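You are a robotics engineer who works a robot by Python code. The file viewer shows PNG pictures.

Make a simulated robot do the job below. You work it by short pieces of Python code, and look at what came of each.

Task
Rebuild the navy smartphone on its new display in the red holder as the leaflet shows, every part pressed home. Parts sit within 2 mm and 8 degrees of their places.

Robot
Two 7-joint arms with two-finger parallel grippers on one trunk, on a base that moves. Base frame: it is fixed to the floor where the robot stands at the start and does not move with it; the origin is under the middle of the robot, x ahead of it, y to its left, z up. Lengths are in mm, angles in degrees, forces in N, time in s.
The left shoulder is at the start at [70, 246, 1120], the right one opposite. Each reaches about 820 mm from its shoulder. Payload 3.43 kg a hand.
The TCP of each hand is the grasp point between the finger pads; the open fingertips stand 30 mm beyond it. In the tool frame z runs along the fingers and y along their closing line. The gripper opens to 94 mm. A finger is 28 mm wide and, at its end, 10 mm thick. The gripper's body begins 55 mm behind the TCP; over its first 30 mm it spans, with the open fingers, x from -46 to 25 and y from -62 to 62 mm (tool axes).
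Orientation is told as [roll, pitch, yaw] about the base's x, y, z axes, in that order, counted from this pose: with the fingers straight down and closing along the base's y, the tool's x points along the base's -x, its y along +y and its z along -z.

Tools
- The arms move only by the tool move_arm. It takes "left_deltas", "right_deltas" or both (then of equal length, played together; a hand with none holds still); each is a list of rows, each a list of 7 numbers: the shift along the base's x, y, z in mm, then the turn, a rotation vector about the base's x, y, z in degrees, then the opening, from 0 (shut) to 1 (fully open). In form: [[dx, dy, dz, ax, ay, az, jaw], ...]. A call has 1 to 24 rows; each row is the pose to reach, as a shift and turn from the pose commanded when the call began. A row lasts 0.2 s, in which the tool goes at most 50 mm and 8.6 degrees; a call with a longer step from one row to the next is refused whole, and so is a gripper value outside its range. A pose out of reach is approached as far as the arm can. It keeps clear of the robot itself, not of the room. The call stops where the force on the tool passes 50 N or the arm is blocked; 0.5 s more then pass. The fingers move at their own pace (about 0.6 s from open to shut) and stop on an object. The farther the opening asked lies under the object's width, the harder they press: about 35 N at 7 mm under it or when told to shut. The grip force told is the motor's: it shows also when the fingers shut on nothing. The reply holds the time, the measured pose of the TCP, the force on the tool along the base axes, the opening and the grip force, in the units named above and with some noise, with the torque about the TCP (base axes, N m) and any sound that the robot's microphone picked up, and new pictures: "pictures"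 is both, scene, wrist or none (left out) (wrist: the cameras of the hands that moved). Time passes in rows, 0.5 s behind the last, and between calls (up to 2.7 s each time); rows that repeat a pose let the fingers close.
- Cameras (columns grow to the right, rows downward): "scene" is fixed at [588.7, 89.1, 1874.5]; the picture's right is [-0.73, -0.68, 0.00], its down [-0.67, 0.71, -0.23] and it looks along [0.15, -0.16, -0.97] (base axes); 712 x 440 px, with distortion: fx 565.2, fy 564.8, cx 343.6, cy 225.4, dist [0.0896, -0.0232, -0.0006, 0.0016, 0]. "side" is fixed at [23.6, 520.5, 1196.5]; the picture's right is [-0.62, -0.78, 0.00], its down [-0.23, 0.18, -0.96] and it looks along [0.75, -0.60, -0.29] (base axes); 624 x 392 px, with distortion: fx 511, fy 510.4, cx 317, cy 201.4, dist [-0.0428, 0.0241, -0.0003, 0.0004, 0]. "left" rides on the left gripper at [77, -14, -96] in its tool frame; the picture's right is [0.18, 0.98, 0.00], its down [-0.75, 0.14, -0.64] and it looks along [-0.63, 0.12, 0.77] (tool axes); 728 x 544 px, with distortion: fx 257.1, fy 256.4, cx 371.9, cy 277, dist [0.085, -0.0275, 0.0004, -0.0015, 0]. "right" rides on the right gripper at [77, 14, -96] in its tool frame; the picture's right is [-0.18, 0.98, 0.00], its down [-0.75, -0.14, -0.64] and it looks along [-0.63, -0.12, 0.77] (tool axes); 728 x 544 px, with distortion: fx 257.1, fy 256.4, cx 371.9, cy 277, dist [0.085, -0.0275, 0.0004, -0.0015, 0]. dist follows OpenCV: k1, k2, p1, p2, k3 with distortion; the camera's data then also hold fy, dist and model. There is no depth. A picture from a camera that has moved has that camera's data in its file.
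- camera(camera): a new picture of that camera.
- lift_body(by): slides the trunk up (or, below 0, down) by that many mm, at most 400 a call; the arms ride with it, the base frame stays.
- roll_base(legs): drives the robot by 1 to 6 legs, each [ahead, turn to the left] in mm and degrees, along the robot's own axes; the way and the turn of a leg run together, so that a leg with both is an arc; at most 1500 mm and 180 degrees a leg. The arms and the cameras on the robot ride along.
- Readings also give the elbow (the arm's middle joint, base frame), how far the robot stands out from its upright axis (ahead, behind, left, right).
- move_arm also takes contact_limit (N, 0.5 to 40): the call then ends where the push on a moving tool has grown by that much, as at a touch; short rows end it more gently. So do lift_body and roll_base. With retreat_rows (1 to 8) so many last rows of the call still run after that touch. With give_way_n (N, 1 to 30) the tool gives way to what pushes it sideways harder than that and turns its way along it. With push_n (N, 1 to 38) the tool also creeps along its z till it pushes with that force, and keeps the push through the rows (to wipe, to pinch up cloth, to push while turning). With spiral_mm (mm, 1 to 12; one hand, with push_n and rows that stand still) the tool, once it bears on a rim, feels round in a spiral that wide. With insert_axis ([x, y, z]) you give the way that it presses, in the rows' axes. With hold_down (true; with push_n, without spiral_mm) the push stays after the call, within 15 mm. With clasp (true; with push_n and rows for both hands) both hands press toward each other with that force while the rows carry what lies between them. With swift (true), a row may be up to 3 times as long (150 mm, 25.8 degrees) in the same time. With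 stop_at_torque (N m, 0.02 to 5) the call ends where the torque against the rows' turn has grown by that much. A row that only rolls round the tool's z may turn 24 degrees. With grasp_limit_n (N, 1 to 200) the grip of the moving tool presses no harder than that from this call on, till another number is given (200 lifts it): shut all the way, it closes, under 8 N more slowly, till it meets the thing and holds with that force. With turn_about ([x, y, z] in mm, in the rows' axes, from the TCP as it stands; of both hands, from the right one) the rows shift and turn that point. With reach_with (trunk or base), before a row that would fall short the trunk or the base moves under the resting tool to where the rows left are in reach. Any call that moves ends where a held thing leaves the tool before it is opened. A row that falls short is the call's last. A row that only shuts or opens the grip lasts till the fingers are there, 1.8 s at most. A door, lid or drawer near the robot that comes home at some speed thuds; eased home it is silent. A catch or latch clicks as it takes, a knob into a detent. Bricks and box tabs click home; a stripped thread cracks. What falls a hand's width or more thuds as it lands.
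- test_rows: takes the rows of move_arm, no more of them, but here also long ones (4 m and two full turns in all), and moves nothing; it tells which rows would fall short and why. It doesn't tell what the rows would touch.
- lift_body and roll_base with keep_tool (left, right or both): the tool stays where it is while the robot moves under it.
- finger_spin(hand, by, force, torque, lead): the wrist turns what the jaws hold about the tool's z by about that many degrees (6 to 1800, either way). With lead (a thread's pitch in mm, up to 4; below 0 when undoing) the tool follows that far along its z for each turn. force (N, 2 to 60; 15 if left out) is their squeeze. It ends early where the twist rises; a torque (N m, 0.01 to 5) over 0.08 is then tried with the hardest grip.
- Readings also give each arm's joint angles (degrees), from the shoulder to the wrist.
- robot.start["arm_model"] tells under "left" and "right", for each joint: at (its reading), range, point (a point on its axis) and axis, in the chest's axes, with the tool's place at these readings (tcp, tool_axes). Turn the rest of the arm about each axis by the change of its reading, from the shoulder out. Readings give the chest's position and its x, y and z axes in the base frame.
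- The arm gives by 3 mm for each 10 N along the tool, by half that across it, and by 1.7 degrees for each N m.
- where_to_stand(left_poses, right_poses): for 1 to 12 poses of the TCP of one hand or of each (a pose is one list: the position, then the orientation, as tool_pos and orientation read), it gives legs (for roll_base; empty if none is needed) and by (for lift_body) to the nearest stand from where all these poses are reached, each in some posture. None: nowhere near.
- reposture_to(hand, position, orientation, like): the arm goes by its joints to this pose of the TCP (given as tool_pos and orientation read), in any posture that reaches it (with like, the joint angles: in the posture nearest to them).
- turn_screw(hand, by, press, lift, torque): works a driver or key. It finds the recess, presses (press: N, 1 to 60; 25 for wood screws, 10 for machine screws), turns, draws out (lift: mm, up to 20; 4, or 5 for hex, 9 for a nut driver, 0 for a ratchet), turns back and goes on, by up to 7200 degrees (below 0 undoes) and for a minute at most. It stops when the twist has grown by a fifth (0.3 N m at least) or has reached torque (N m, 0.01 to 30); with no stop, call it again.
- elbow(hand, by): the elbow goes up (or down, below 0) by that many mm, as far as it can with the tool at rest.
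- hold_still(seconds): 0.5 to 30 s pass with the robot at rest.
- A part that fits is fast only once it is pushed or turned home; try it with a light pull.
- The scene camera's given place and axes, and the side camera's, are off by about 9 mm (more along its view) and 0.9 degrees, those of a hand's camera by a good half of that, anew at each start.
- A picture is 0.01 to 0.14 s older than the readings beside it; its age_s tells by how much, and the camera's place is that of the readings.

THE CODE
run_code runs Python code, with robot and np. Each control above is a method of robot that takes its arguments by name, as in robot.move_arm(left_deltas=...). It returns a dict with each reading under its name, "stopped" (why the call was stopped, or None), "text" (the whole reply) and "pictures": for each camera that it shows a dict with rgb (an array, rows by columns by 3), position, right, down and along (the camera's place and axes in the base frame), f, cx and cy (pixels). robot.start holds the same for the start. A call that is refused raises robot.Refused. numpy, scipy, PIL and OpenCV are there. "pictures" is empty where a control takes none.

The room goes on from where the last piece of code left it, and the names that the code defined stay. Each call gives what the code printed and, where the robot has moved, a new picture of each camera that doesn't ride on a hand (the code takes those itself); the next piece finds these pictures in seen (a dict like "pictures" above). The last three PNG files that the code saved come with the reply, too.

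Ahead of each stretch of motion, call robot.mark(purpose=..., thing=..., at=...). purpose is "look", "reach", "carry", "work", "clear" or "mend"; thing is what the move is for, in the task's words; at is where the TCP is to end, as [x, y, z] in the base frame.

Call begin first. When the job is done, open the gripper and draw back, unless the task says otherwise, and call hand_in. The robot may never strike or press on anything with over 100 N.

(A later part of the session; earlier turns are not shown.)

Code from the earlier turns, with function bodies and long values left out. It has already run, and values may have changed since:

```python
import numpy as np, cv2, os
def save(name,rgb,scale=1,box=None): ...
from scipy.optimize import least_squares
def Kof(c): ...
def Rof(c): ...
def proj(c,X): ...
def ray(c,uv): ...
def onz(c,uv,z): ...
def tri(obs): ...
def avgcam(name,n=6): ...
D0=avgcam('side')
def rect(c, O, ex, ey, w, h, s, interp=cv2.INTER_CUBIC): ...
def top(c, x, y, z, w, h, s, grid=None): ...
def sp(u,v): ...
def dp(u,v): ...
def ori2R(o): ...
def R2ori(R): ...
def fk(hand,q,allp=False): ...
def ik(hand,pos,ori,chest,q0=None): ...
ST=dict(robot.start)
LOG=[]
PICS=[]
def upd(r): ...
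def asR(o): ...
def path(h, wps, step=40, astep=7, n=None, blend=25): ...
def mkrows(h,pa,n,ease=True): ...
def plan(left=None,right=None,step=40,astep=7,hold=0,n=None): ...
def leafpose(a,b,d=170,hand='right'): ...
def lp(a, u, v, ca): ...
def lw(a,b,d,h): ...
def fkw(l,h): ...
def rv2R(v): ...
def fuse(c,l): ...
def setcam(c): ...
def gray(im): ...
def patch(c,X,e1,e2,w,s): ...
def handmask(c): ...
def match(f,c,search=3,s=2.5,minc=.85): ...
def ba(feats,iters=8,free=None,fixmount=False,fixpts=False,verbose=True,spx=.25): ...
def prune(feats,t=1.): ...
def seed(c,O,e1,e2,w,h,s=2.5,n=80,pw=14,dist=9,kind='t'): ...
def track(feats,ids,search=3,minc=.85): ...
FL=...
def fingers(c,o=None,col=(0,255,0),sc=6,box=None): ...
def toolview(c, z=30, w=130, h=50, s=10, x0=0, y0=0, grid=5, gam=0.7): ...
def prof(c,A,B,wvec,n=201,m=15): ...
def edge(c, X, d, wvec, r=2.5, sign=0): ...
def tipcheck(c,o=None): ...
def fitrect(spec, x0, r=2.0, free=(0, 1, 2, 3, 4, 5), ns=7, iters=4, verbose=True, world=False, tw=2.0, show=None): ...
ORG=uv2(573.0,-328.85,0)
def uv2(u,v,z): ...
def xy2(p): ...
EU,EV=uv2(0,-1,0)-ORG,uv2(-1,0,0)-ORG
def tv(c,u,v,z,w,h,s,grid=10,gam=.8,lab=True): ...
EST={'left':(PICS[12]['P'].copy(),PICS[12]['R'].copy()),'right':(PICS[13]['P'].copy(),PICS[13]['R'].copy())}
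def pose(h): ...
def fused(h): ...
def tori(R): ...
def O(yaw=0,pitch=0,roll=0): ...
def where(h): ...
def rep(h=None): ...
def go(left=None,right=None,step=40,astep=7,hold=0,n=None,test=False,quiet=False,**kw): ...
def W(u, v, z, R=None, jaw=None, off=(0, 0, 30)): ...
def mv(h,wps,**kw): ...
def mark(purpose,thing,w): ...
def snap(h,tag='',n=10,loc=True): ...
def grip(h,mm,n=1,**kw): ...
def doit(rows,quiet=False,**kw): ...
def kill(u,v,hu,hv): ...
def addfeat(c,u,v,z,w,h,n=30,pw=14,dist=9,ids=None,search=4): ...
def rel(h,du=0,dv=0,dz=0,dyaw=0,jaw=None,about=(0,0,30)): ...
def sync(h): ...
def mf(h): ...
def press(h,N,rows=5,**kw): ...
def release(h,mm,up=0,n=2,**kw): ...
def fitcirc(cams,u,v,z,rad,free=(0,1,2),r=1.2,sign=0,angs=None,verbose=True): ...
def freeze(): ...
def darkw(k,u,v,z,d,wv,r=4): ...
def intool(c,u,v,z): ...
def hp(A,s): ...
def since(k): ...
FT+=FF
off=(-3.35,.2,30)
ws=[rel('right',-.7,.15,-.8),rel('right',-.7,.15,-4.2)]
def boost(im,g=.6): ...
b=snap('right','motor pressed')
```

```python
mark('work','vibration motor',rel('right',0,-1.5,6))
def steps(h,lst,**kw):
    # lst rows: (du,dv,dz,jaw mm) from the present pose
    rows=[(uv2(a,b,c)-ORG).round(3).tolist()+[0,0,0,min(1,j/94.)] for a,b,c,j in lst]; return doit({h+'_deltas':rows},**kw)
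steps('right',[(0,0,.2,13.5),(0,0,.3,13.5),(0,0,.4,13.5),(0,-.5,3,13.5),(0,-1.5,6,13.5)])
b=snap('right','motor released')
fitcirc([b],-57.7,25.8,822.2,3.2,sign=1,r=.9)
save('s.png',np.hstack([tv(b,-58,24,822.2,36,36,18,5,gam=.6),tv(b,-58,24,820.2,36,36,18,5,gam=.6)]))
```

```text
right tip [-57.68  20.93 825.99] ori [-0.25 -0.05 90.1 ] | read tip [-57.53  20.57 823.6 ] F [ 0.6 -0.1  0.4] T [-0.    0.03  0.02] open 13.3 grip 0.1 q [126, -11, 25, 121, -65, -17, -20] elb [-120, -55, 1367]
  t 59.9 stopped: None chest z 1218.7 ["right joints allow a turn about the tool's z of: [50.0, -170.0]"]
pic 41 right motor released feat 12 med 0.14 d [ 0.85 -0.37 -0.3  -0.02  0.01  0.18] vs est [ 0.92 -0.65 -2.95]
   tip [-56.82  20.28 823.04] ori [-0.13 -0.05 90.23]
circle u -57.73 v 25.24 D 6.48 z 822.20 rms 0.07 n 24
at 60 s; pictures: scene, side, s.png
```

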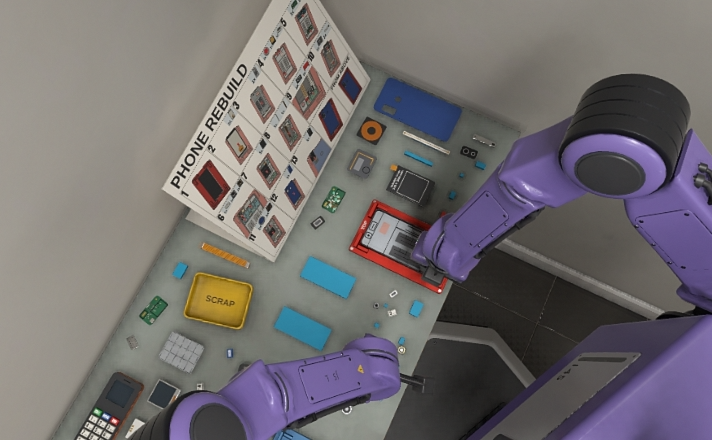

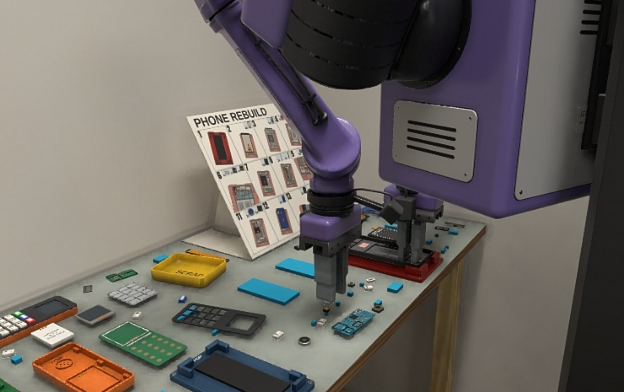

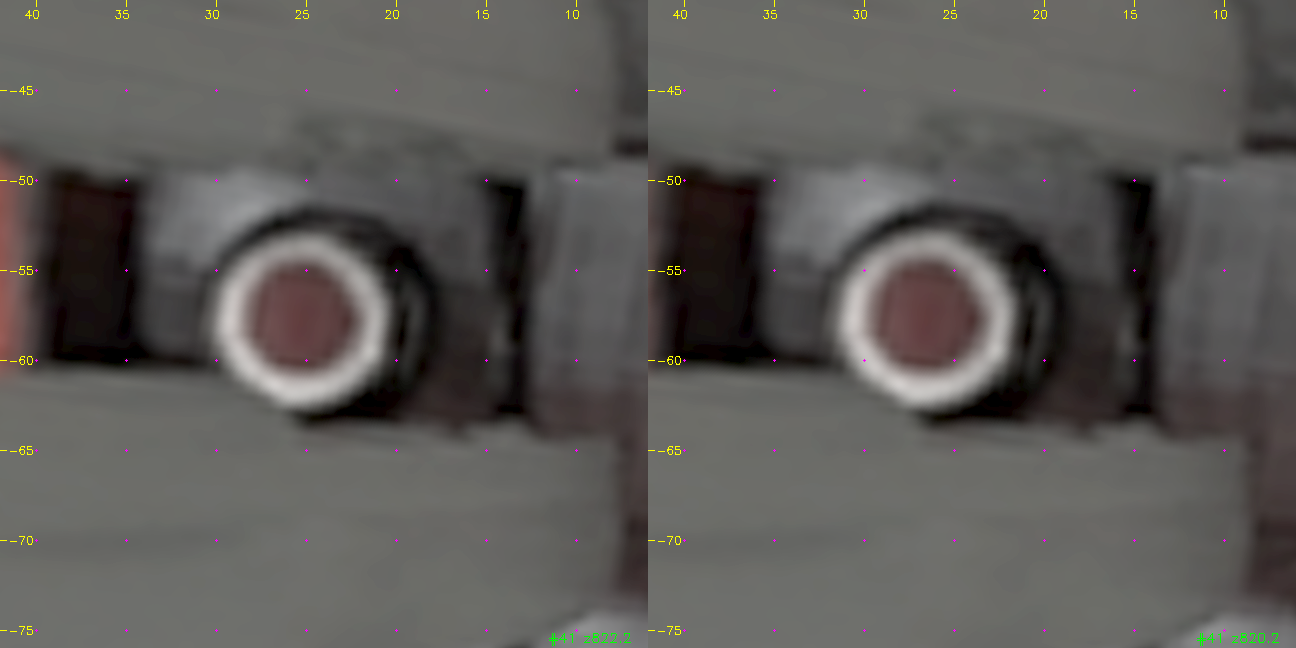

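```python
mark('work','vibration motor',W(-57.7,20.5,821.5,O(90)))
steps('right',[(-.4,0,1.2,10),(-.8,0,1.5,0),(-.8,0,1.5,0),(-.8,0,1.5,0),(-.8,0,0,0),(-.8,0,-1.2,0)],grasp_limit_n=20)
press('right',10,5)
b=snap('right','motor pressed 2')
```

```text
right tip [-57.62  20.29 821.85] ori [-0.15 -0.05 90.18] | read tip [-58.56  21.49 822.39] F [0.2 0.2 0.1] T [ 0.01 -0.03 -0.02] open 0.1 grip 27.6 q [126, -12, 25, 121, -65, -16, -20] elb [-120, -54, 1368]
  t 61.8 stopped: None chest z 1218.6 ["right joints allow a turn about the tool's z of: [50.0, -170.0]"]
right tip [-58.51  21.93 819.28] ori [-0.23 -0.1  90.06] | read tip [-58.51  21.93 819.28] F [-0.2 -0.8 10.7] T [ 0.05  0.05 -0.01] open 0.1 grip 27.1 q [126, -12, 25, 121, -65, -16, -20] elb [-121, -52, 1361]
  t 62.9 stopped: None chest z 1216.6 ["right joints allow a turn about the tool's z of: [40.0, -170.0]"]
  mean F [-0.73 -0.57  8.09]
pic 42 right motor pressed 2 feat 13 med 0.19 d [ 1.62 -0.31  0.72  0.01 -0.03  0.11] vs est [ 1.32 -0.98  0.58]
   tip [-57.19  20.92 819.85] ori [-0.24 -0.05 90.19]
at 63 s; pictures: scene, side
```

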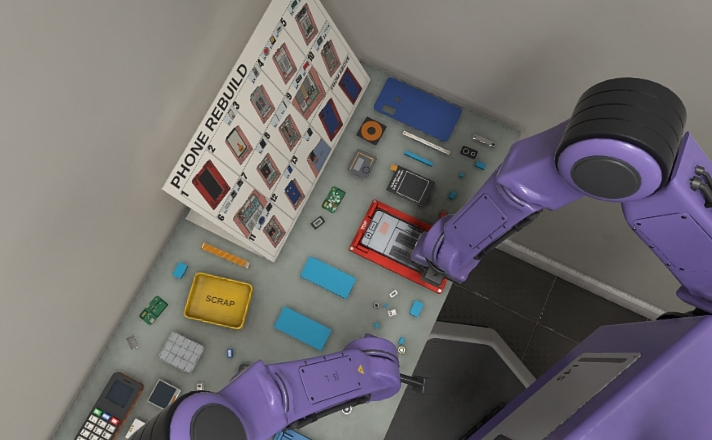

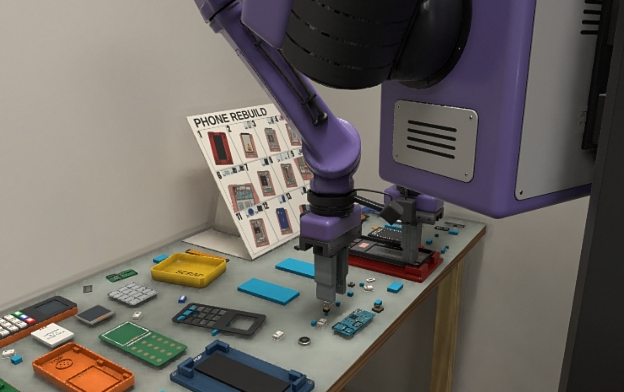

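```python
save('s.png',np.hstack([tv(k,-52,10,820,70,70,10,5,gam=.6) for k in(41,42)]))
print([(round(f['err'][42],2),xy2(f['X']).round().tolist()) for f in FL+FT if 42 in f['obs']])
for l in LOG[-4:]: print(l['time_s'],l['right_tool_pos'],l['right_contact_force'],l['right_ft_torque'],[x for x in l['text'].split('\n') if 'heard' in x])
D1=avgcam('side',8); save('t.png',D1['rgb'],10,(370,215,460,290))
```

```text
[(np.float64(0.14), [220.0, 111.0, 824.0]), (np.float64(0.08), [218.0, 82.0, 819.0]), (np.float64(0.03), [225.0, 85.0, 833.0]), (np.float64(0.16), [222.0, 98.0, 828.0]), (np.float64(0.13), [228.0, 105.0, 838.0]), (np.float64(0.36), [-39.0, -15.0, 819.0]), (np.float64(0.35), [-5.0, -3.0, 819.0]), (np.float64(0.27), [-5.0, -10.0, 819.0]), (np.float64(0.12), [-21.0, -11.0, 819.0]), (np.float64(0.19), [-5.0, 25.0, 819.0]), (np.float64(0.19), [-5.0, 18.0, 819.0]), (np.float64(0.23), [8.0, 17.0, 819.0]), (np.float64(0.27), [-21.0, 17.0, 819.0])]
57.5 [581.4, -142.3, 850.3] [-0.3, -0.7, 8.9] [-0.04, -0.01, -0.04] []
59.9 [582.6, -145.0, 852.8] [0.6, 0.1, 0.4] [-0.01, 0.03, 0.02] []
61.8 [581.7, -144.4, 851.9] [0.1, 0.2, 0.1] [0.02, -0.02, -0.02] []
62.9 [582.1, -145.0, 850.7] [0.0, -0.8, 10.7] [0.03, 0.06, -0.01] []
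at 63 s; pictures: s.png, t.png
```

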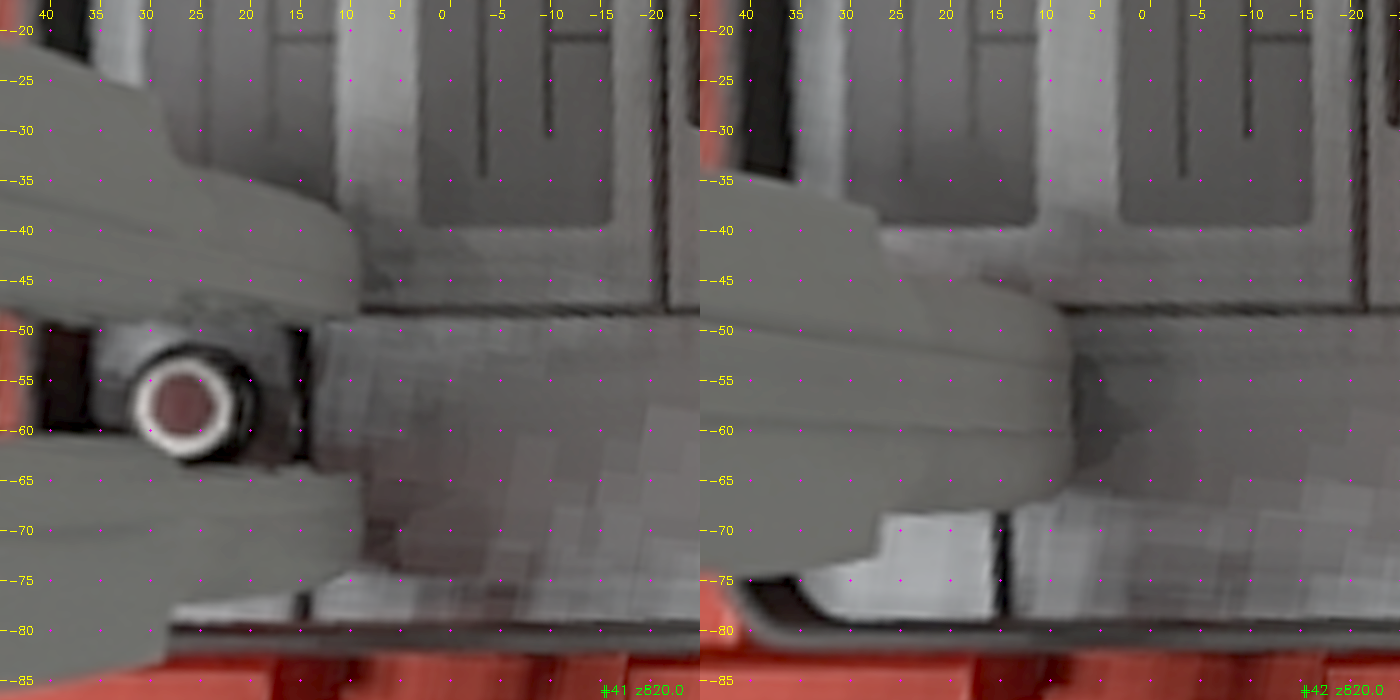

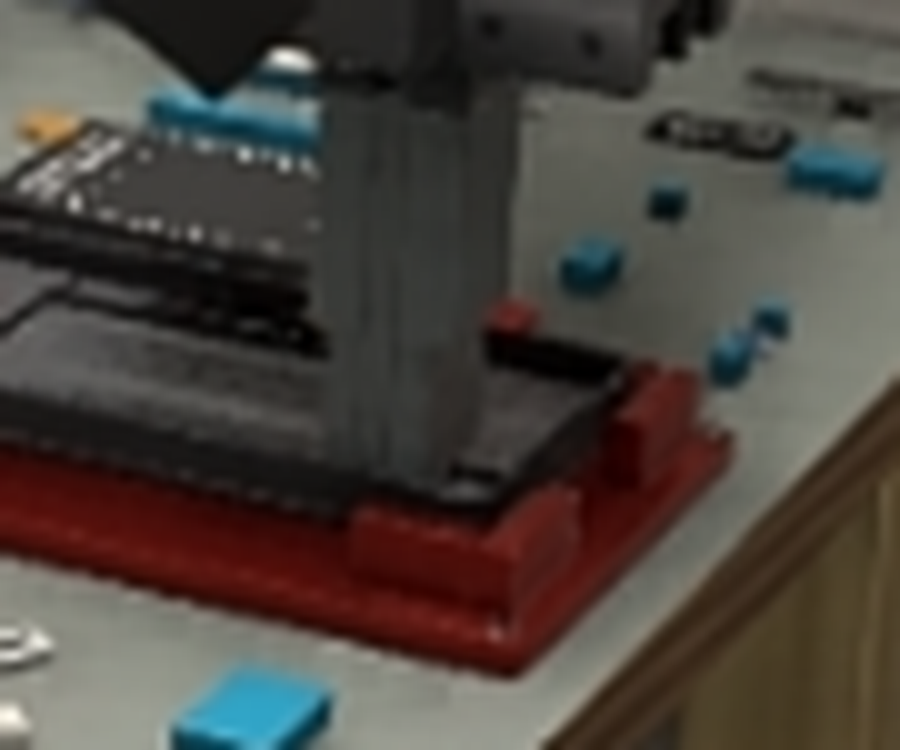

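```python
mark('work','vibration motor',W(-57.7,21.5,824,O(90)))
steps('right',[(0,0,3.5,0),(0,0,6,0),(0,.3,6.5,13.5),(0,.5,6.5,13.5)])
b=snap('right','motor after press')
fitcirc([b],-57.7,25.8,821.7,3.2,sign=1,r=.9)
save('s.png',np.hstack([tv(k,-58,24,821.7,36,36,18,5,gam=.6) for k in(41,b)]))
```

```text
right tip [-59.18  22.19 823.72] ori [-0.14 -0.09 90.06] | read tip [-59.18  22.19 823.72] F [ 0.2 -0.1  0.2] T [ 0.03  0.02 -0.01] open 14.2 grip 0.1 q [127, -11, 25, 122, -64, -17, -20] elb [-125, -54, 1365]
  t 64.1 stopped: None chest z 1217.7 ["right joints allow a turn about the tool's z of: [50.0, -170.0]"]
pic 43 right motor after press feat 12 med 0.15 d [ 2.02 -0.62  0.06 -0.02 -0.01  0.13] vs est [ 1.88 -1.38  0.02]
   tip [-57.3   20.8  823.73] ori [-0.13 -0.05 90.19]
circle u -57.65 v 25.60 D 6.51 z 821.70 rms 0.06 n 24
at 64 s; pictures: scene, side, s.png
```

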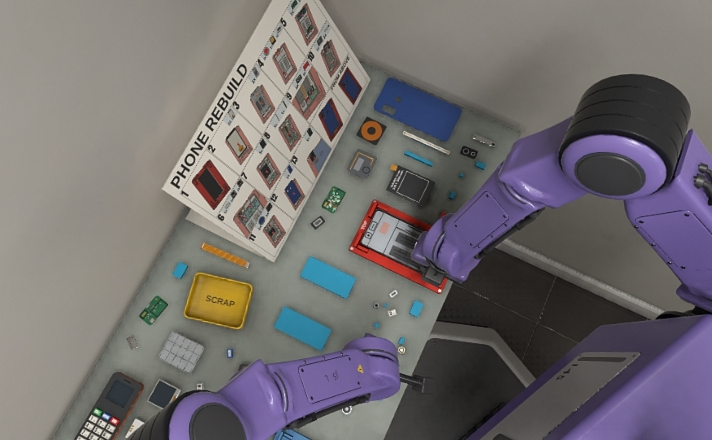

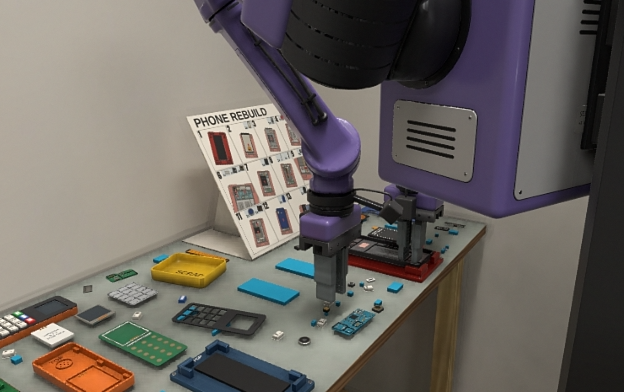

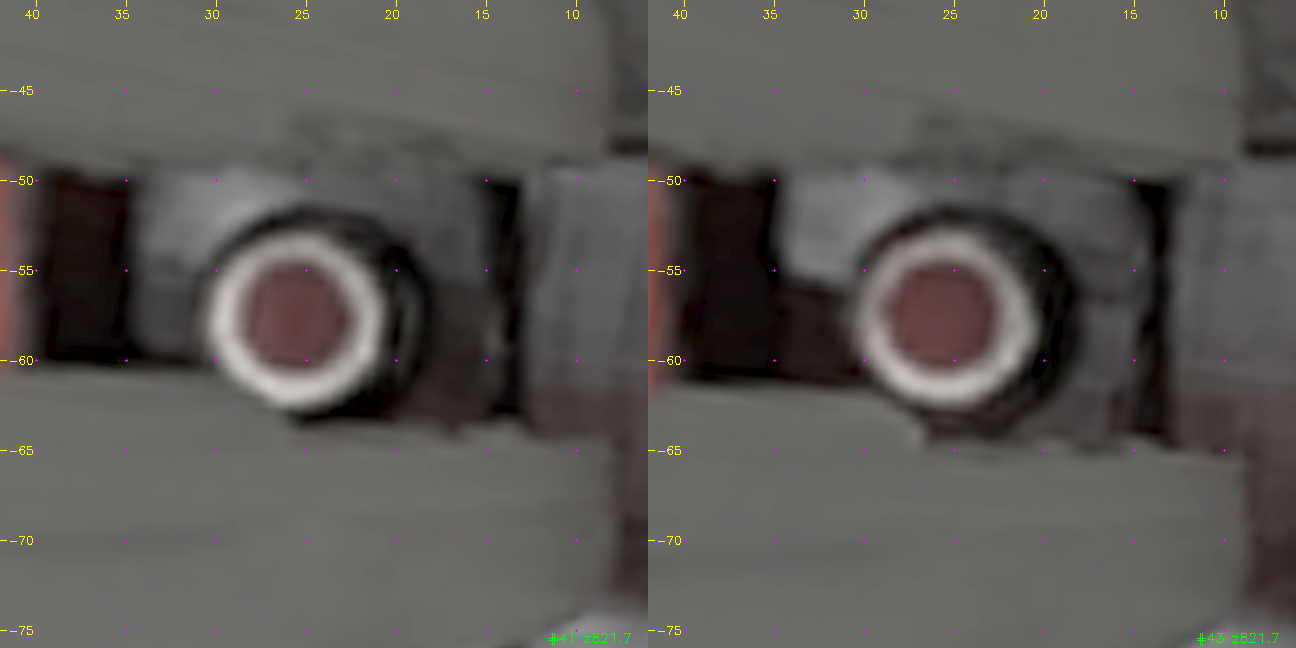

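```python
def snap(h,tag='',n=10,phone=None):
    c=avgcam(h,n); c['hand']=h; c['tag']=tag; c['open']=ST[h+'_opening']; c['id']=len(PICS); c['raw']={k:np.array(c[k]) for k in('position','right','down','along')}
    fuse(c,ST); c['sig']=np.r_[[.7]*3,[.08]*3]; setcam(c); c['mask']=handmask(c); PICS.append(c); k=c['id']; prev=pose(h)
    t=xy2(c['P']+c['R']@[0,0,30])
    if phone is None: phone=abs(t[0])<100 and abs(t[1])<60
    for attempt in (0,1):
        if phone: fs=[f for f in FT if f['kind']=='f' and len(f['obs'])>=2 and not f.get('dead')]; c['sig']=np.r_[1.5,1.5,.7,.08,.08,.2]
        else: fs=[f for f in FL+FT if f['kind']!='f' and len(f['obs'])>=3 and not f.get('dead')]; c['sig']=np.r_[[.7]*3,[.08]*3]
        track(fs,[k],search=3,minc=.8); m=sum(k in f['obs'] for f in fs)
        if m>=3 or not phone: break
        for f in fs: f['obs'].pop(k,None)
        phone=False
    c['phone']=phone
    if m>=3:
        for it in range(2):
            ba(fs,iters=5,free=[k],fixmount=True,fixpts=True,verbose=False)
            e=[f['err'][k] for f in fs if k in f['obs']]
            for f in fs:
                if k in f['obs'] and f['err'][k]>max(.6,2.5*np.median(e)): f['obs'].pop(k)
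        print('pic',k,h,tag,'PHONE' if phone else 'table','feat',m,'med %.2f'%np.median(e),'d',xy2(c['d'][:3]+ORG),c['d'][3:],'vs est',xy2(c['P']-prev[0]+ORG))
    else: print('pic',k,'FEW FEATURES',m)
    EST[h]=(c['P'].copy(),c['R'].copy()); print('  ',where(h))
    return c
mark('work','vibration motor',W(-57.7,21,820.4,O(90)))
steps('right',[(-.3,0,-2,13),(-.35,0,-3.3,13)],quiet=True)
grip('right',0,grasp_limit_n=6)
b0=snap('right','motor regrip')
steps('right',[(0,0,.7,0),(0,0,1.4,0),(0,0,1.4,0),(0,0,1.4,0),(0,0,1.4,0)]); print(mf('right'))
b=snap('right','motor pull')
save('s.png',np.hstack([tv(k,-58,24,821.7,36,36,18,5,gam=.6) for k in(b0,b)]))
```

```text
right tip [-57.68  20.83 820.43] ori [-0.14 -0.07 90.08] | read tip [-59.89  22.33 820.44] F [-0.1  0.4  0.9] T [ 0.02 -0.02 -0.01] open 0.1 grip 20.1 q [126, -12, 25, 121, -65, -16, -19] elb [-122, -53, 1360]
  t 66.1 stopped: None chest z 1217.7 ["right joints allow a turn about the tool's z of: [40.0, -170.0]"]
pic 44 right motor regrip PHONE feat 16 med 0.10 d [ 1.53 -0.99  0.23] [-0.01  0.   -0.01] vs est [-0.51  0.42  0.33]
   tip [-58.19  21.26 820.76] ori [-0.16 -0.07 90.02]
right tip [-58.2   21.27 822.15] ori [-0.14 -0.08 90.02] | read tip [-59.84  22.6  821.06] F [ 0.2  0.3 -0.5] T [ 0.04 -0.    0.  ] open 0.1 grip 20.0 q [126, -12, 25, 122, -65, -16, -20] elb [-119, -52, 1365]
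  t 67.2 stopped: None chest z 1217.7 ["right joints allow a turn about the tool's z of: [40.0, -170.0]"]
[-0.24  0.06 -0.44]
pic 45 right motor pull PHONE feat 16 med 0.07 d [ 1.73 -1.43  0.57] [-0.01 -0.02 -0.02] vs est [ 0.28 -0.01 -0.42]
   tip [-57.93  21.27 821.73] ori [-0.13 -0.1  90.01]
at 67 s; pictures: scene, side, s.png
```

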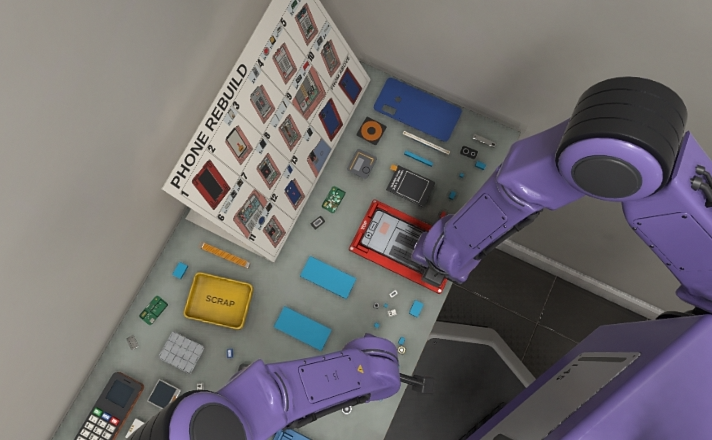

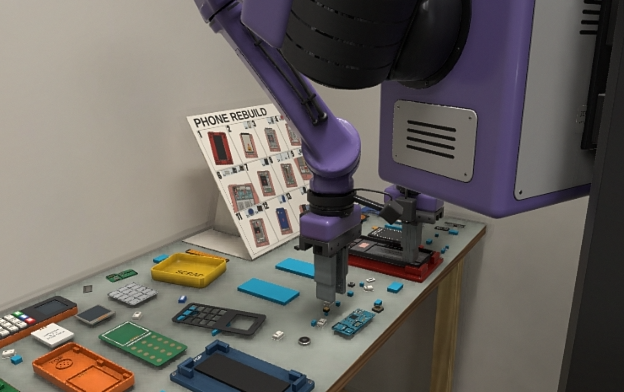

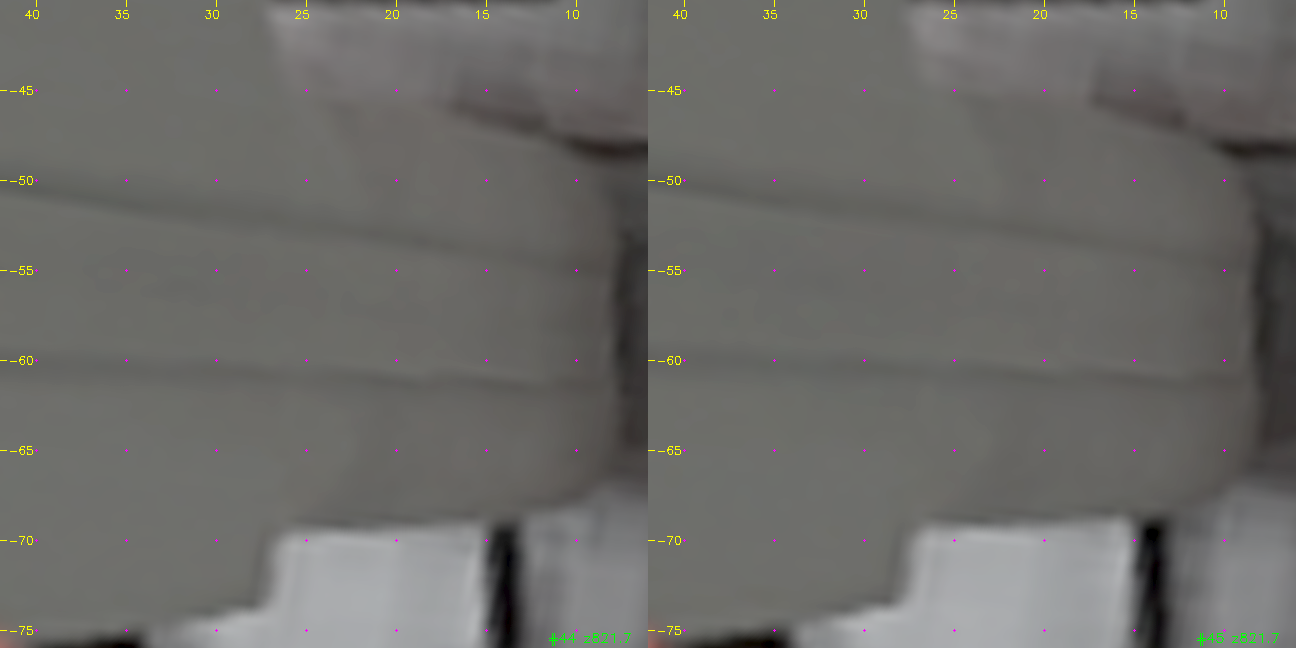

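```python
ws=[rel('right',0,-1,14,jaw=0),W(-45,-20,862,O(70),jaw=20),W(20,-150,880,O(0),jaw=68)]
mark('clear','vibration motor',ws[-1]); mv('right',ws)
b=snap('right','waiting')
fc=fitrect([(k,s,-2,2,-1) for k in(32,12) for s in 'LRTB'],[-13.3,235,0,3.5,3.5,810.5],r=1.2,ns=3,tw=1,free=(0,1,3,4,5))
save('s.png',np.hstack([tv(k,-14,235,fc[5],26,26,20,5) for k in(32,12,0)]))
save('t.png',tv(b,0,0,819,120,200,5.5,10))
```

```text
right tip [  18.99 -149.59  880.64] ori [0.06 0.07 0.3 ] | read tip [  18.41 -149.36  881.  ] F [-0.1 -0.1  0. ] T [-0.01 -0.03 -0.02] open 67.9 grip 0.1 q [130, 7, 12, 105, -21, -34, 11] elb [-168, -140, 1378]
  t 71.1 stopped: None chest z 1217.5 ["right joints allow a turn about the tool's z of: [150.0, -220.0]"]
pic 46 right waiting table feat 37 med 0.07 d [ 0.25  0.21 -0.01] [-0.03  0.05 -0.05] vs est [-0.25  0.67  0.33]
   tip [  18.68 -148.91  880.97] ori [0.1  0.18 0.4 ]
u -13.32 v 234.59 yaw 0.00 L 6.87 W 6.82 z 811.98 | 32L -0.07~0.02 32R -0.13~0.03 32T 0.16~0.06 32B 0.10~0.06 12L 0.08~0.00 12R 0.09~0.03 12T -0.12~0.01 12B -0.09~0.01
at 71 s; pictures: scene, side, s.png, t.png
```

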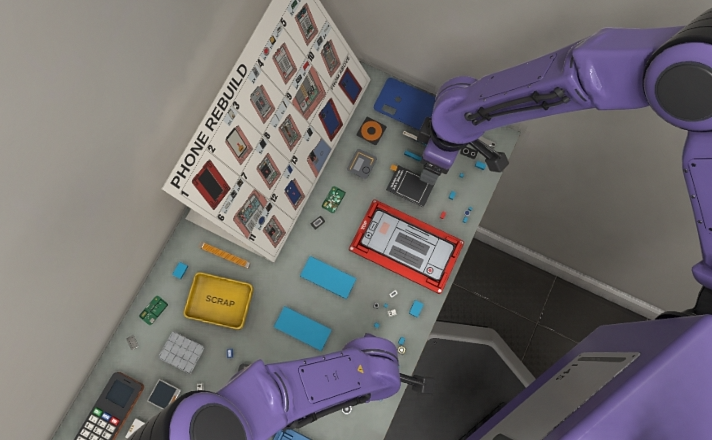

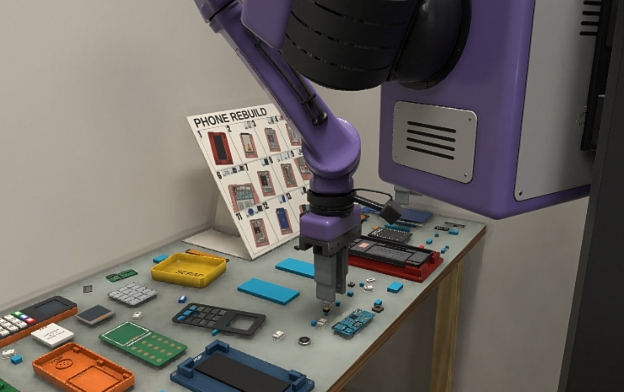

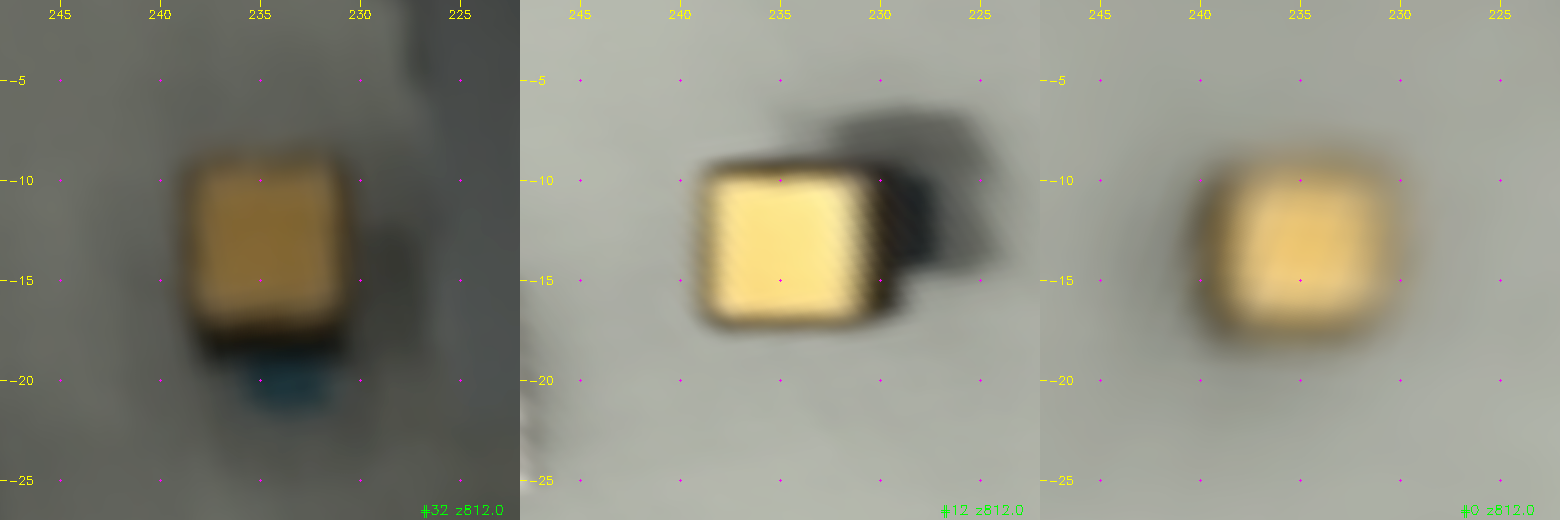

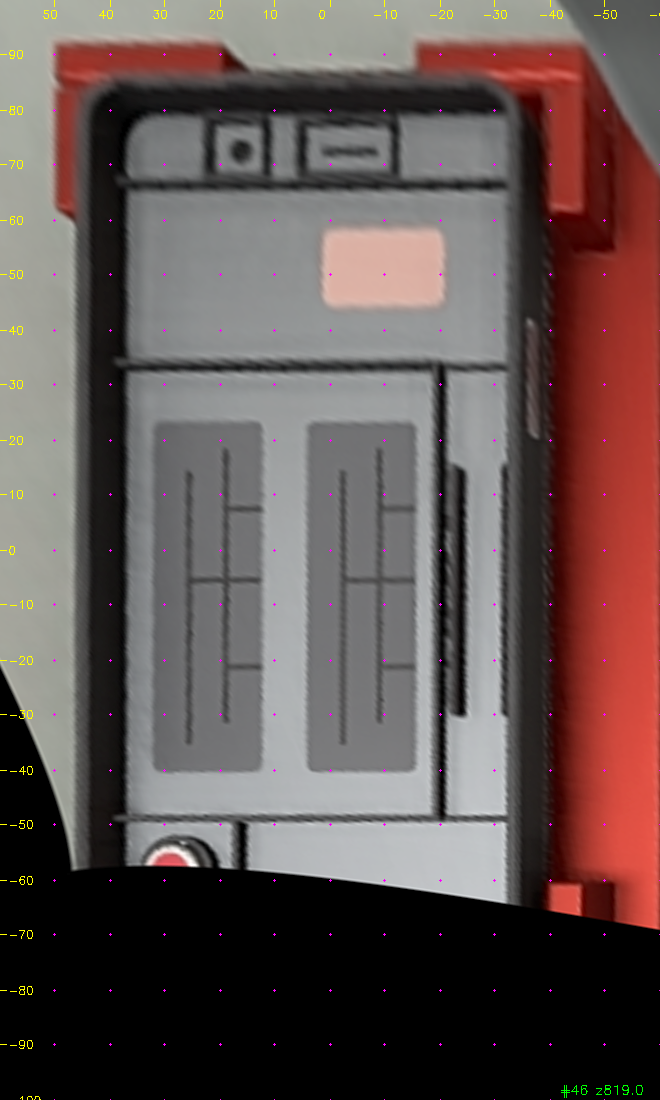

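```python
def PF(): return [f for f in FT if f['kind']=='f']
def dup(c0):
    c0=PICS[c0] if isinstance(c0,(int,np.integer)) else c0
    c=dict(c0); c['id']=k=len(PICS); c['p0']=c0['P'].copy(); c['R0']=c0['R'].copy(); c['d']=np.zeros(6); c['sig']=np.r_[1.,1.,.15,.03,.03,.25]; c['phone']=True; PICS.append(c)
    fs=[f for f in PF() if len(f['obs'])>=2 and not f.get('dead')]; track(fs,[k],search=2.5,minc=.8); m=sum(k in f['obs'] for f in fs)
    if m>=3:
        ba(fs,iters=5,free=[k],fixmount=True,fixpts=True,verbose=False); prune(fs,.7)
    print('dup',k,'of',c0['id'],'feat',m,'d',xy2(c['d'][:3]+ORG),c['d'][3:]); return c
def addph(c,pts,ids,w=8,search=2,minc=.8,zs=1.):
    c=PICS[c] if isinstance(c,(int,np.integer)) else c; new=[]
    for u,v,z in pts:
        X=uv2(u,v,z); new.append(dict(X=X,X0=X.copy(),e=(EU,EV),w=w,ref=c['id'],obs={c['id']:proj(c,X)[0]},kind='f',xs=[5,5,zs]))
    track(new,ids,search=search,minc=minc); ok=[f for f in new if len(f['obs'])>=2]
    if ok: ba(ok,free=[],fixmount=True,verbose=False) if False else baf(ok)
    FT.extend(new); print('added',[(xy2(f['X']).round(1).tolist(),len(f['obs'])) for f in new]); return new
def baf(fs):
    for f in fs:
        def r(X): return np.r_[np.concatenate([(proj(PICS[k],X)[0]-uv)/.2 for k,uv in f['obs'].items()]),(X-f['X0'])/f['xs']]
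        s=least_squares(r,f['X'],loss='soft_l1'); f['X']=s.x; f['err']={k:np.linalg.norm(proj(PICS[k],s.x)[0]-uv) for k,uv in f['obs'].items()}
for k in range(38,44):
    for f in FL+FT:
        if f['kind']!='f': f['obs'].pop(k,None)
    PICS[k]['sig']=np.r_[1.5,1.5,.7,.08,.08,.2]; PICS[k]['phone']=True
p46=dup(46)
track(PF(),[p46['id']],search=1.5,minc=.8); baf([f for f in PF() if len(f['obs'])>=2])
PH=[30,31,37,p46['id']]
fitcirc([30,p46],73,16,818.8,1.9,sign=1,free=(0,1,2,3))
pk=fitrect([(k,s,-2.5,2.5,-1) for k in(30,p46) for s in 'LRTB'],[73,15.8,0,4.4,4.4,819.6],r=1.2,ns=3,tw=1,free=(0,1,3,4,5))
pe=fitrect([(k,s,-2.5,2.5,-1) for k in(30,p46,31) for s in 'LR']+[(k,s,-6,6,-1) for k in(30,p46,31) for s in 'TB'],[73,-4,0,4.4,7.8,819.6],r=1.2,ns=3,tw=1,free=(0,1,3,4,5))
save('t.png',np.vstack([tv(k,72,0,818.8,84,28,18,5) for k in(30,p46)]))
save('s.png',D0['rgb'],20,(312,295,342,322))
```

```text
dup 47 of 46 feat 19 d [ 0.97 -0.35 -0.07] [-0.01 -0.    0.08]
circle u 73.20 v 15.74 D 3.67 z 819.02 rms 0.17 n 48
u 72.97 v 15.63 yaw 0.00 L 8.50 W 8.31 z 819.67 | 30L -0.10~0.10 30R -0.04~0.01 30T 0.10~0.14 30B 0.14~0.06 47L 0.04~0.00 47R 0.04~0.01 47T -0.10~0.14 47B -0.16~0.01
u 73.16 v -4.15 yaw 0.00 L 8.00 W 14.88 z 819.53 | 30L -0.02~0.10 30R 0.00~0.17 47L 0.03~0.04 47R 0.08~0.03 31L 0.01~0.16 31R -0.16~0.08 30T 0.19~0.10 30B 0.13~0.05 47T -0.15~0.03 47B -0.25~0.06 31T 0.08~0.12 31B 0.02~0.07
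at 71 s; pictures: t.png, s.png
```

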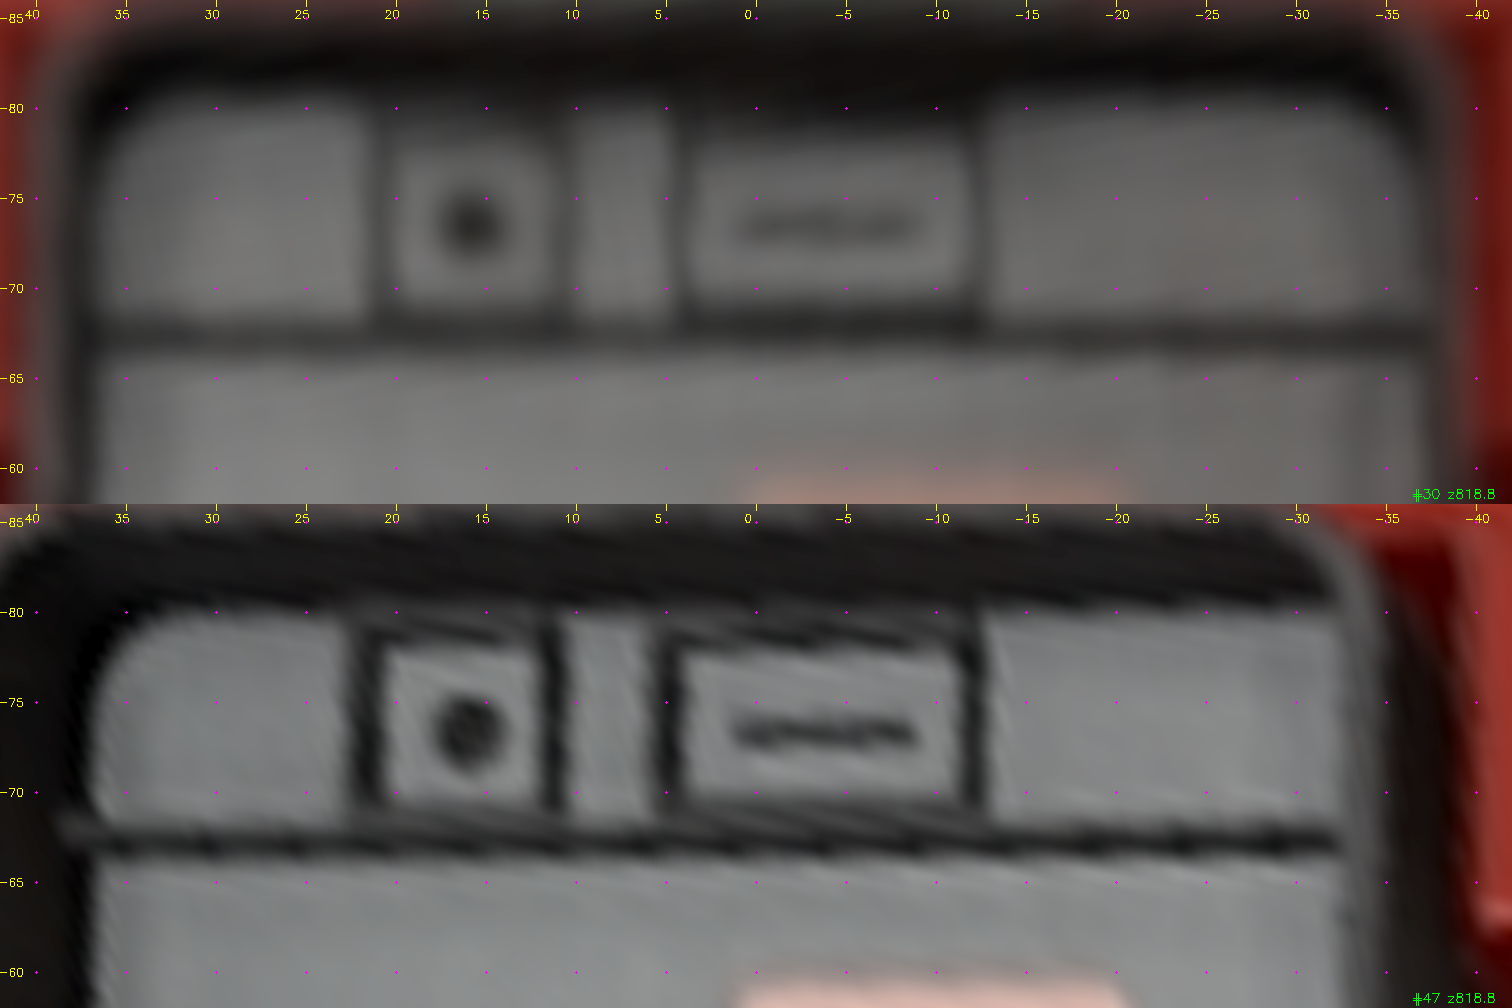

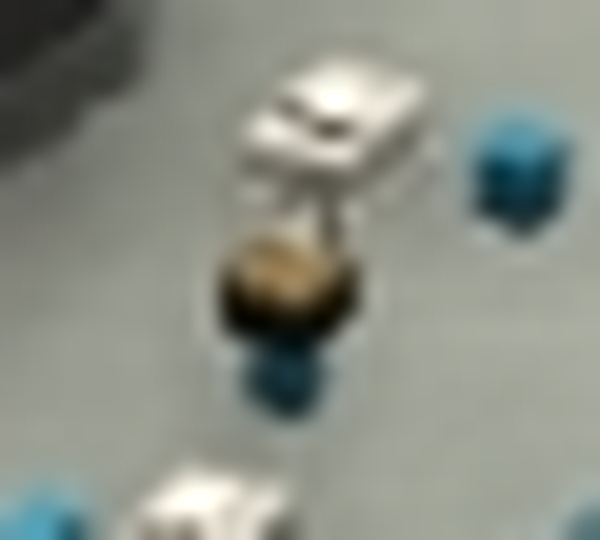

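```python
addph(p46,[(73.2,15.7,818.9),(73.2,-8,819.3),(73.2,0,819.3),(67,22,819.8),(67,-13,819.8),(33.5,-21,820),(-48.3,-21,820),(58,0,818.9),(45.5,0,818.9),(58,-20,818.9),(45.5,-20,818.9),(14,-28,820.5),(-29,-28,820.5)],PH,w=9,zs=.4)
off=(-8.5,0,30)
ws=[W(-13.3,234.6,815,O(0),jaw=15,off=off),W(-13.3,234.6,809.2,O(0),jaw=14,off=off)]
mark('reach','front camera',ws[-1]); mv('left',ws,step=9)
c=snap('left','around front camera')
f2=fitrect([(c,s,-2,2,-1) for s in 'LTB'],fc,r=1.2,ns=3,tw=1,free=(0,1)); print(intool(c,f2[0],f2[1],f2[5]))
save('t.png',toolview(c,z=27.3,w=36,h=40,s=18,x0=-4,gam=.6))
```

```text
added [([72.9, 15.3, 819.3], 3), ([73.2, -8.0, 819.3], 4), ([73.2, -0.1, 819.3], 4), ([67.0, 21.9, 819.9], 3), ([67.4, -12.6, 819.3], 4), ([33.5, -21.0, 819.9], 4), ([-48.3, -20.8, 819.8], 3), ([58.0, 0.0, 818.9], 3), ([45.5, -0.0, 819.0], 3), ([58.0, -20.0, 818.8], 3), ([45.5, -20.0, 818.8], 2), ([14.0, -28.0, 820.5], 1), ([-28.9, -27.5, 819.7], 3)]
left tip [-21.84 234.57 809.19] ori [-0.03  0.04 -0.03] | read tip [-22.53 234.   808.56] F [-0.2  0.6  0.4] T [-0.03 -0.01 -0.03] open 14.5 grip 0.0 q [114, 13, 29, 133, -103, -40, 155] elb [111, 361, 1312]
  t 72.8 stopped: None chest z 1217.5 ["left joints allow a turn about the tool's z of: [170.0, -20.0]"]
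pic 48 left around front camera table feat 19 med 0.13 d [0.48 0.28 0.58] [-0.04  0.05  0.03] vs est [ 0.21 -0.07 -0.07]
   tip [-21.7  234.46 809.11] ori [-0.12  0.17 -0.06]
u -13.28 v 234.47 yaw 0.00 L 6.87 W 6.82 z 811.98 | 48L 0.05~0.09 48T -0.07~0.06 48B -0.07~0.04
[-8.41  0.01 27.11]
at 73 s; pictures: scene, side, t.png
```

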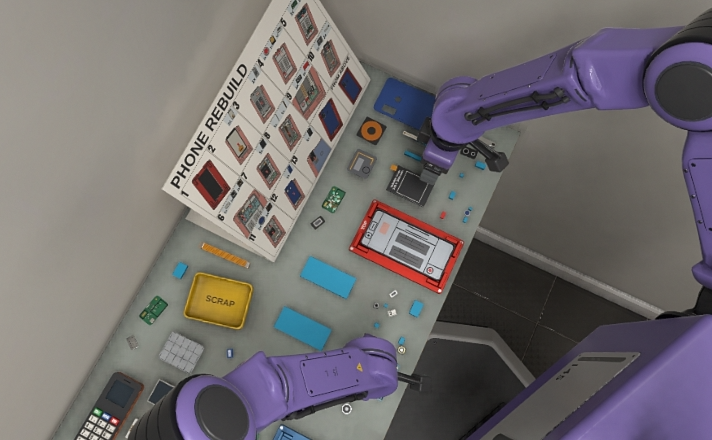

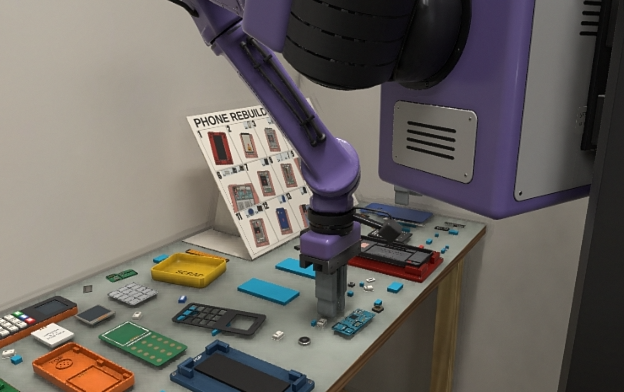

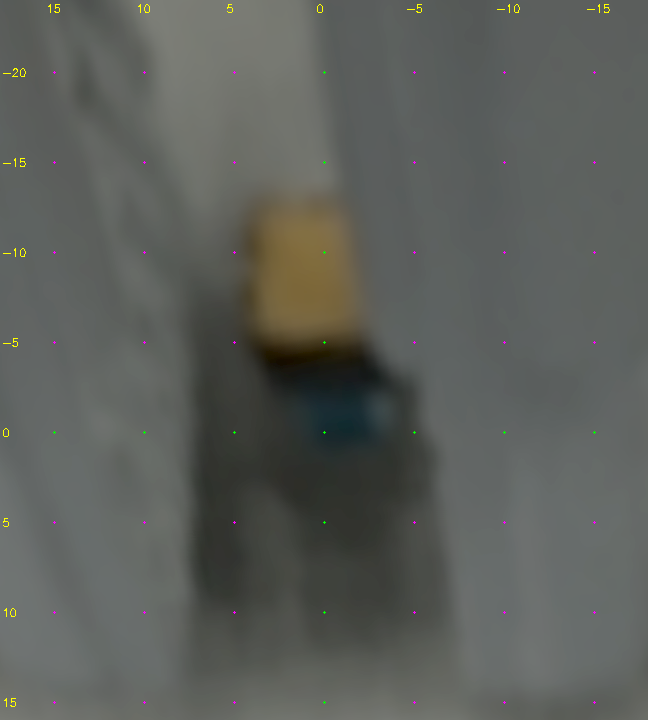

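```python
grip('left',0,grasp_limit_n=6)
c0=snap('left','front camera gripped'); kill(-13,235,12,12)
ws=[rel('left',0,0,16),W(0,190,838,O(0),off=off),W(68,30,838,O(0),off=off),W(72.5,15.7,832,O(0),off=off)]
mark('carry','front camera',W(73.15,15.7,821,O(0),off=off)); mv('left',ws)
c=snap('left','front camera over pocket')
save('t.png',np.hstack([toolview(k,z=27.3,w=30,h=36,s=16,x0=-4,gam=.6) for k in(PICS[48],c0,c)]))
save('s.png',tv(c,30,0,819,100,130,7,10))
```

```text
left tip [-21.7  234.46 809.11] ori [-0.12  0.17 -0.09] | read tip [-22.25 233.76 808.91] F [-0.3 -0.2 -1.3] T [0.   0.01 0.  ] open 7.6 grip 28.3 q [114, 13, 29, 133, -103, -40, 155] elb [111, 361, 1312]
  t 73.6 stopped: None chest z 1217.5 ["left joints allow a turn about the tool's z of: [170.0, -20.0]"]
pic 49 left front camera gripped table feat 19 med 0.13 d [0.39 0.39 0.45] [-0.02  0.06  0.06] vs est [ 0.2  -0.09  0.21]
   tip [-21.51 234.37 809.32] ori [-0.11  0.18 -0.06]
left tip [ 63.56  15.6  832.17] ori [ 0.1  -0.07 -0.02] | read tip [ 62.61  15.37 832.55] F [ 0.5  0.  -0.2] T [ 0.02  0.03 -0.01] open 7.6 grip 28.2 q [102, -2, 48, 86, -54, -59, 117] elb [88, 276, 1262]
  t 75.8 stopped: None chest z 1217.3 ["left joints allow a turn about the tool's z of: [300.0, -80.0]"]
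pic 50 left front camera over pocket PHONE feat 16 med 0.17 d [ 1.01 -0.19  0.16] [ 0.01 -0.    0.01] vs est [ 0.2  -0.55  0.41]
   tip [ 63.86  15.15 832.58] ori [ 0.29 -0.25 -0.06]
at 76 s; pictures: scene, side, t.png, s.png
```

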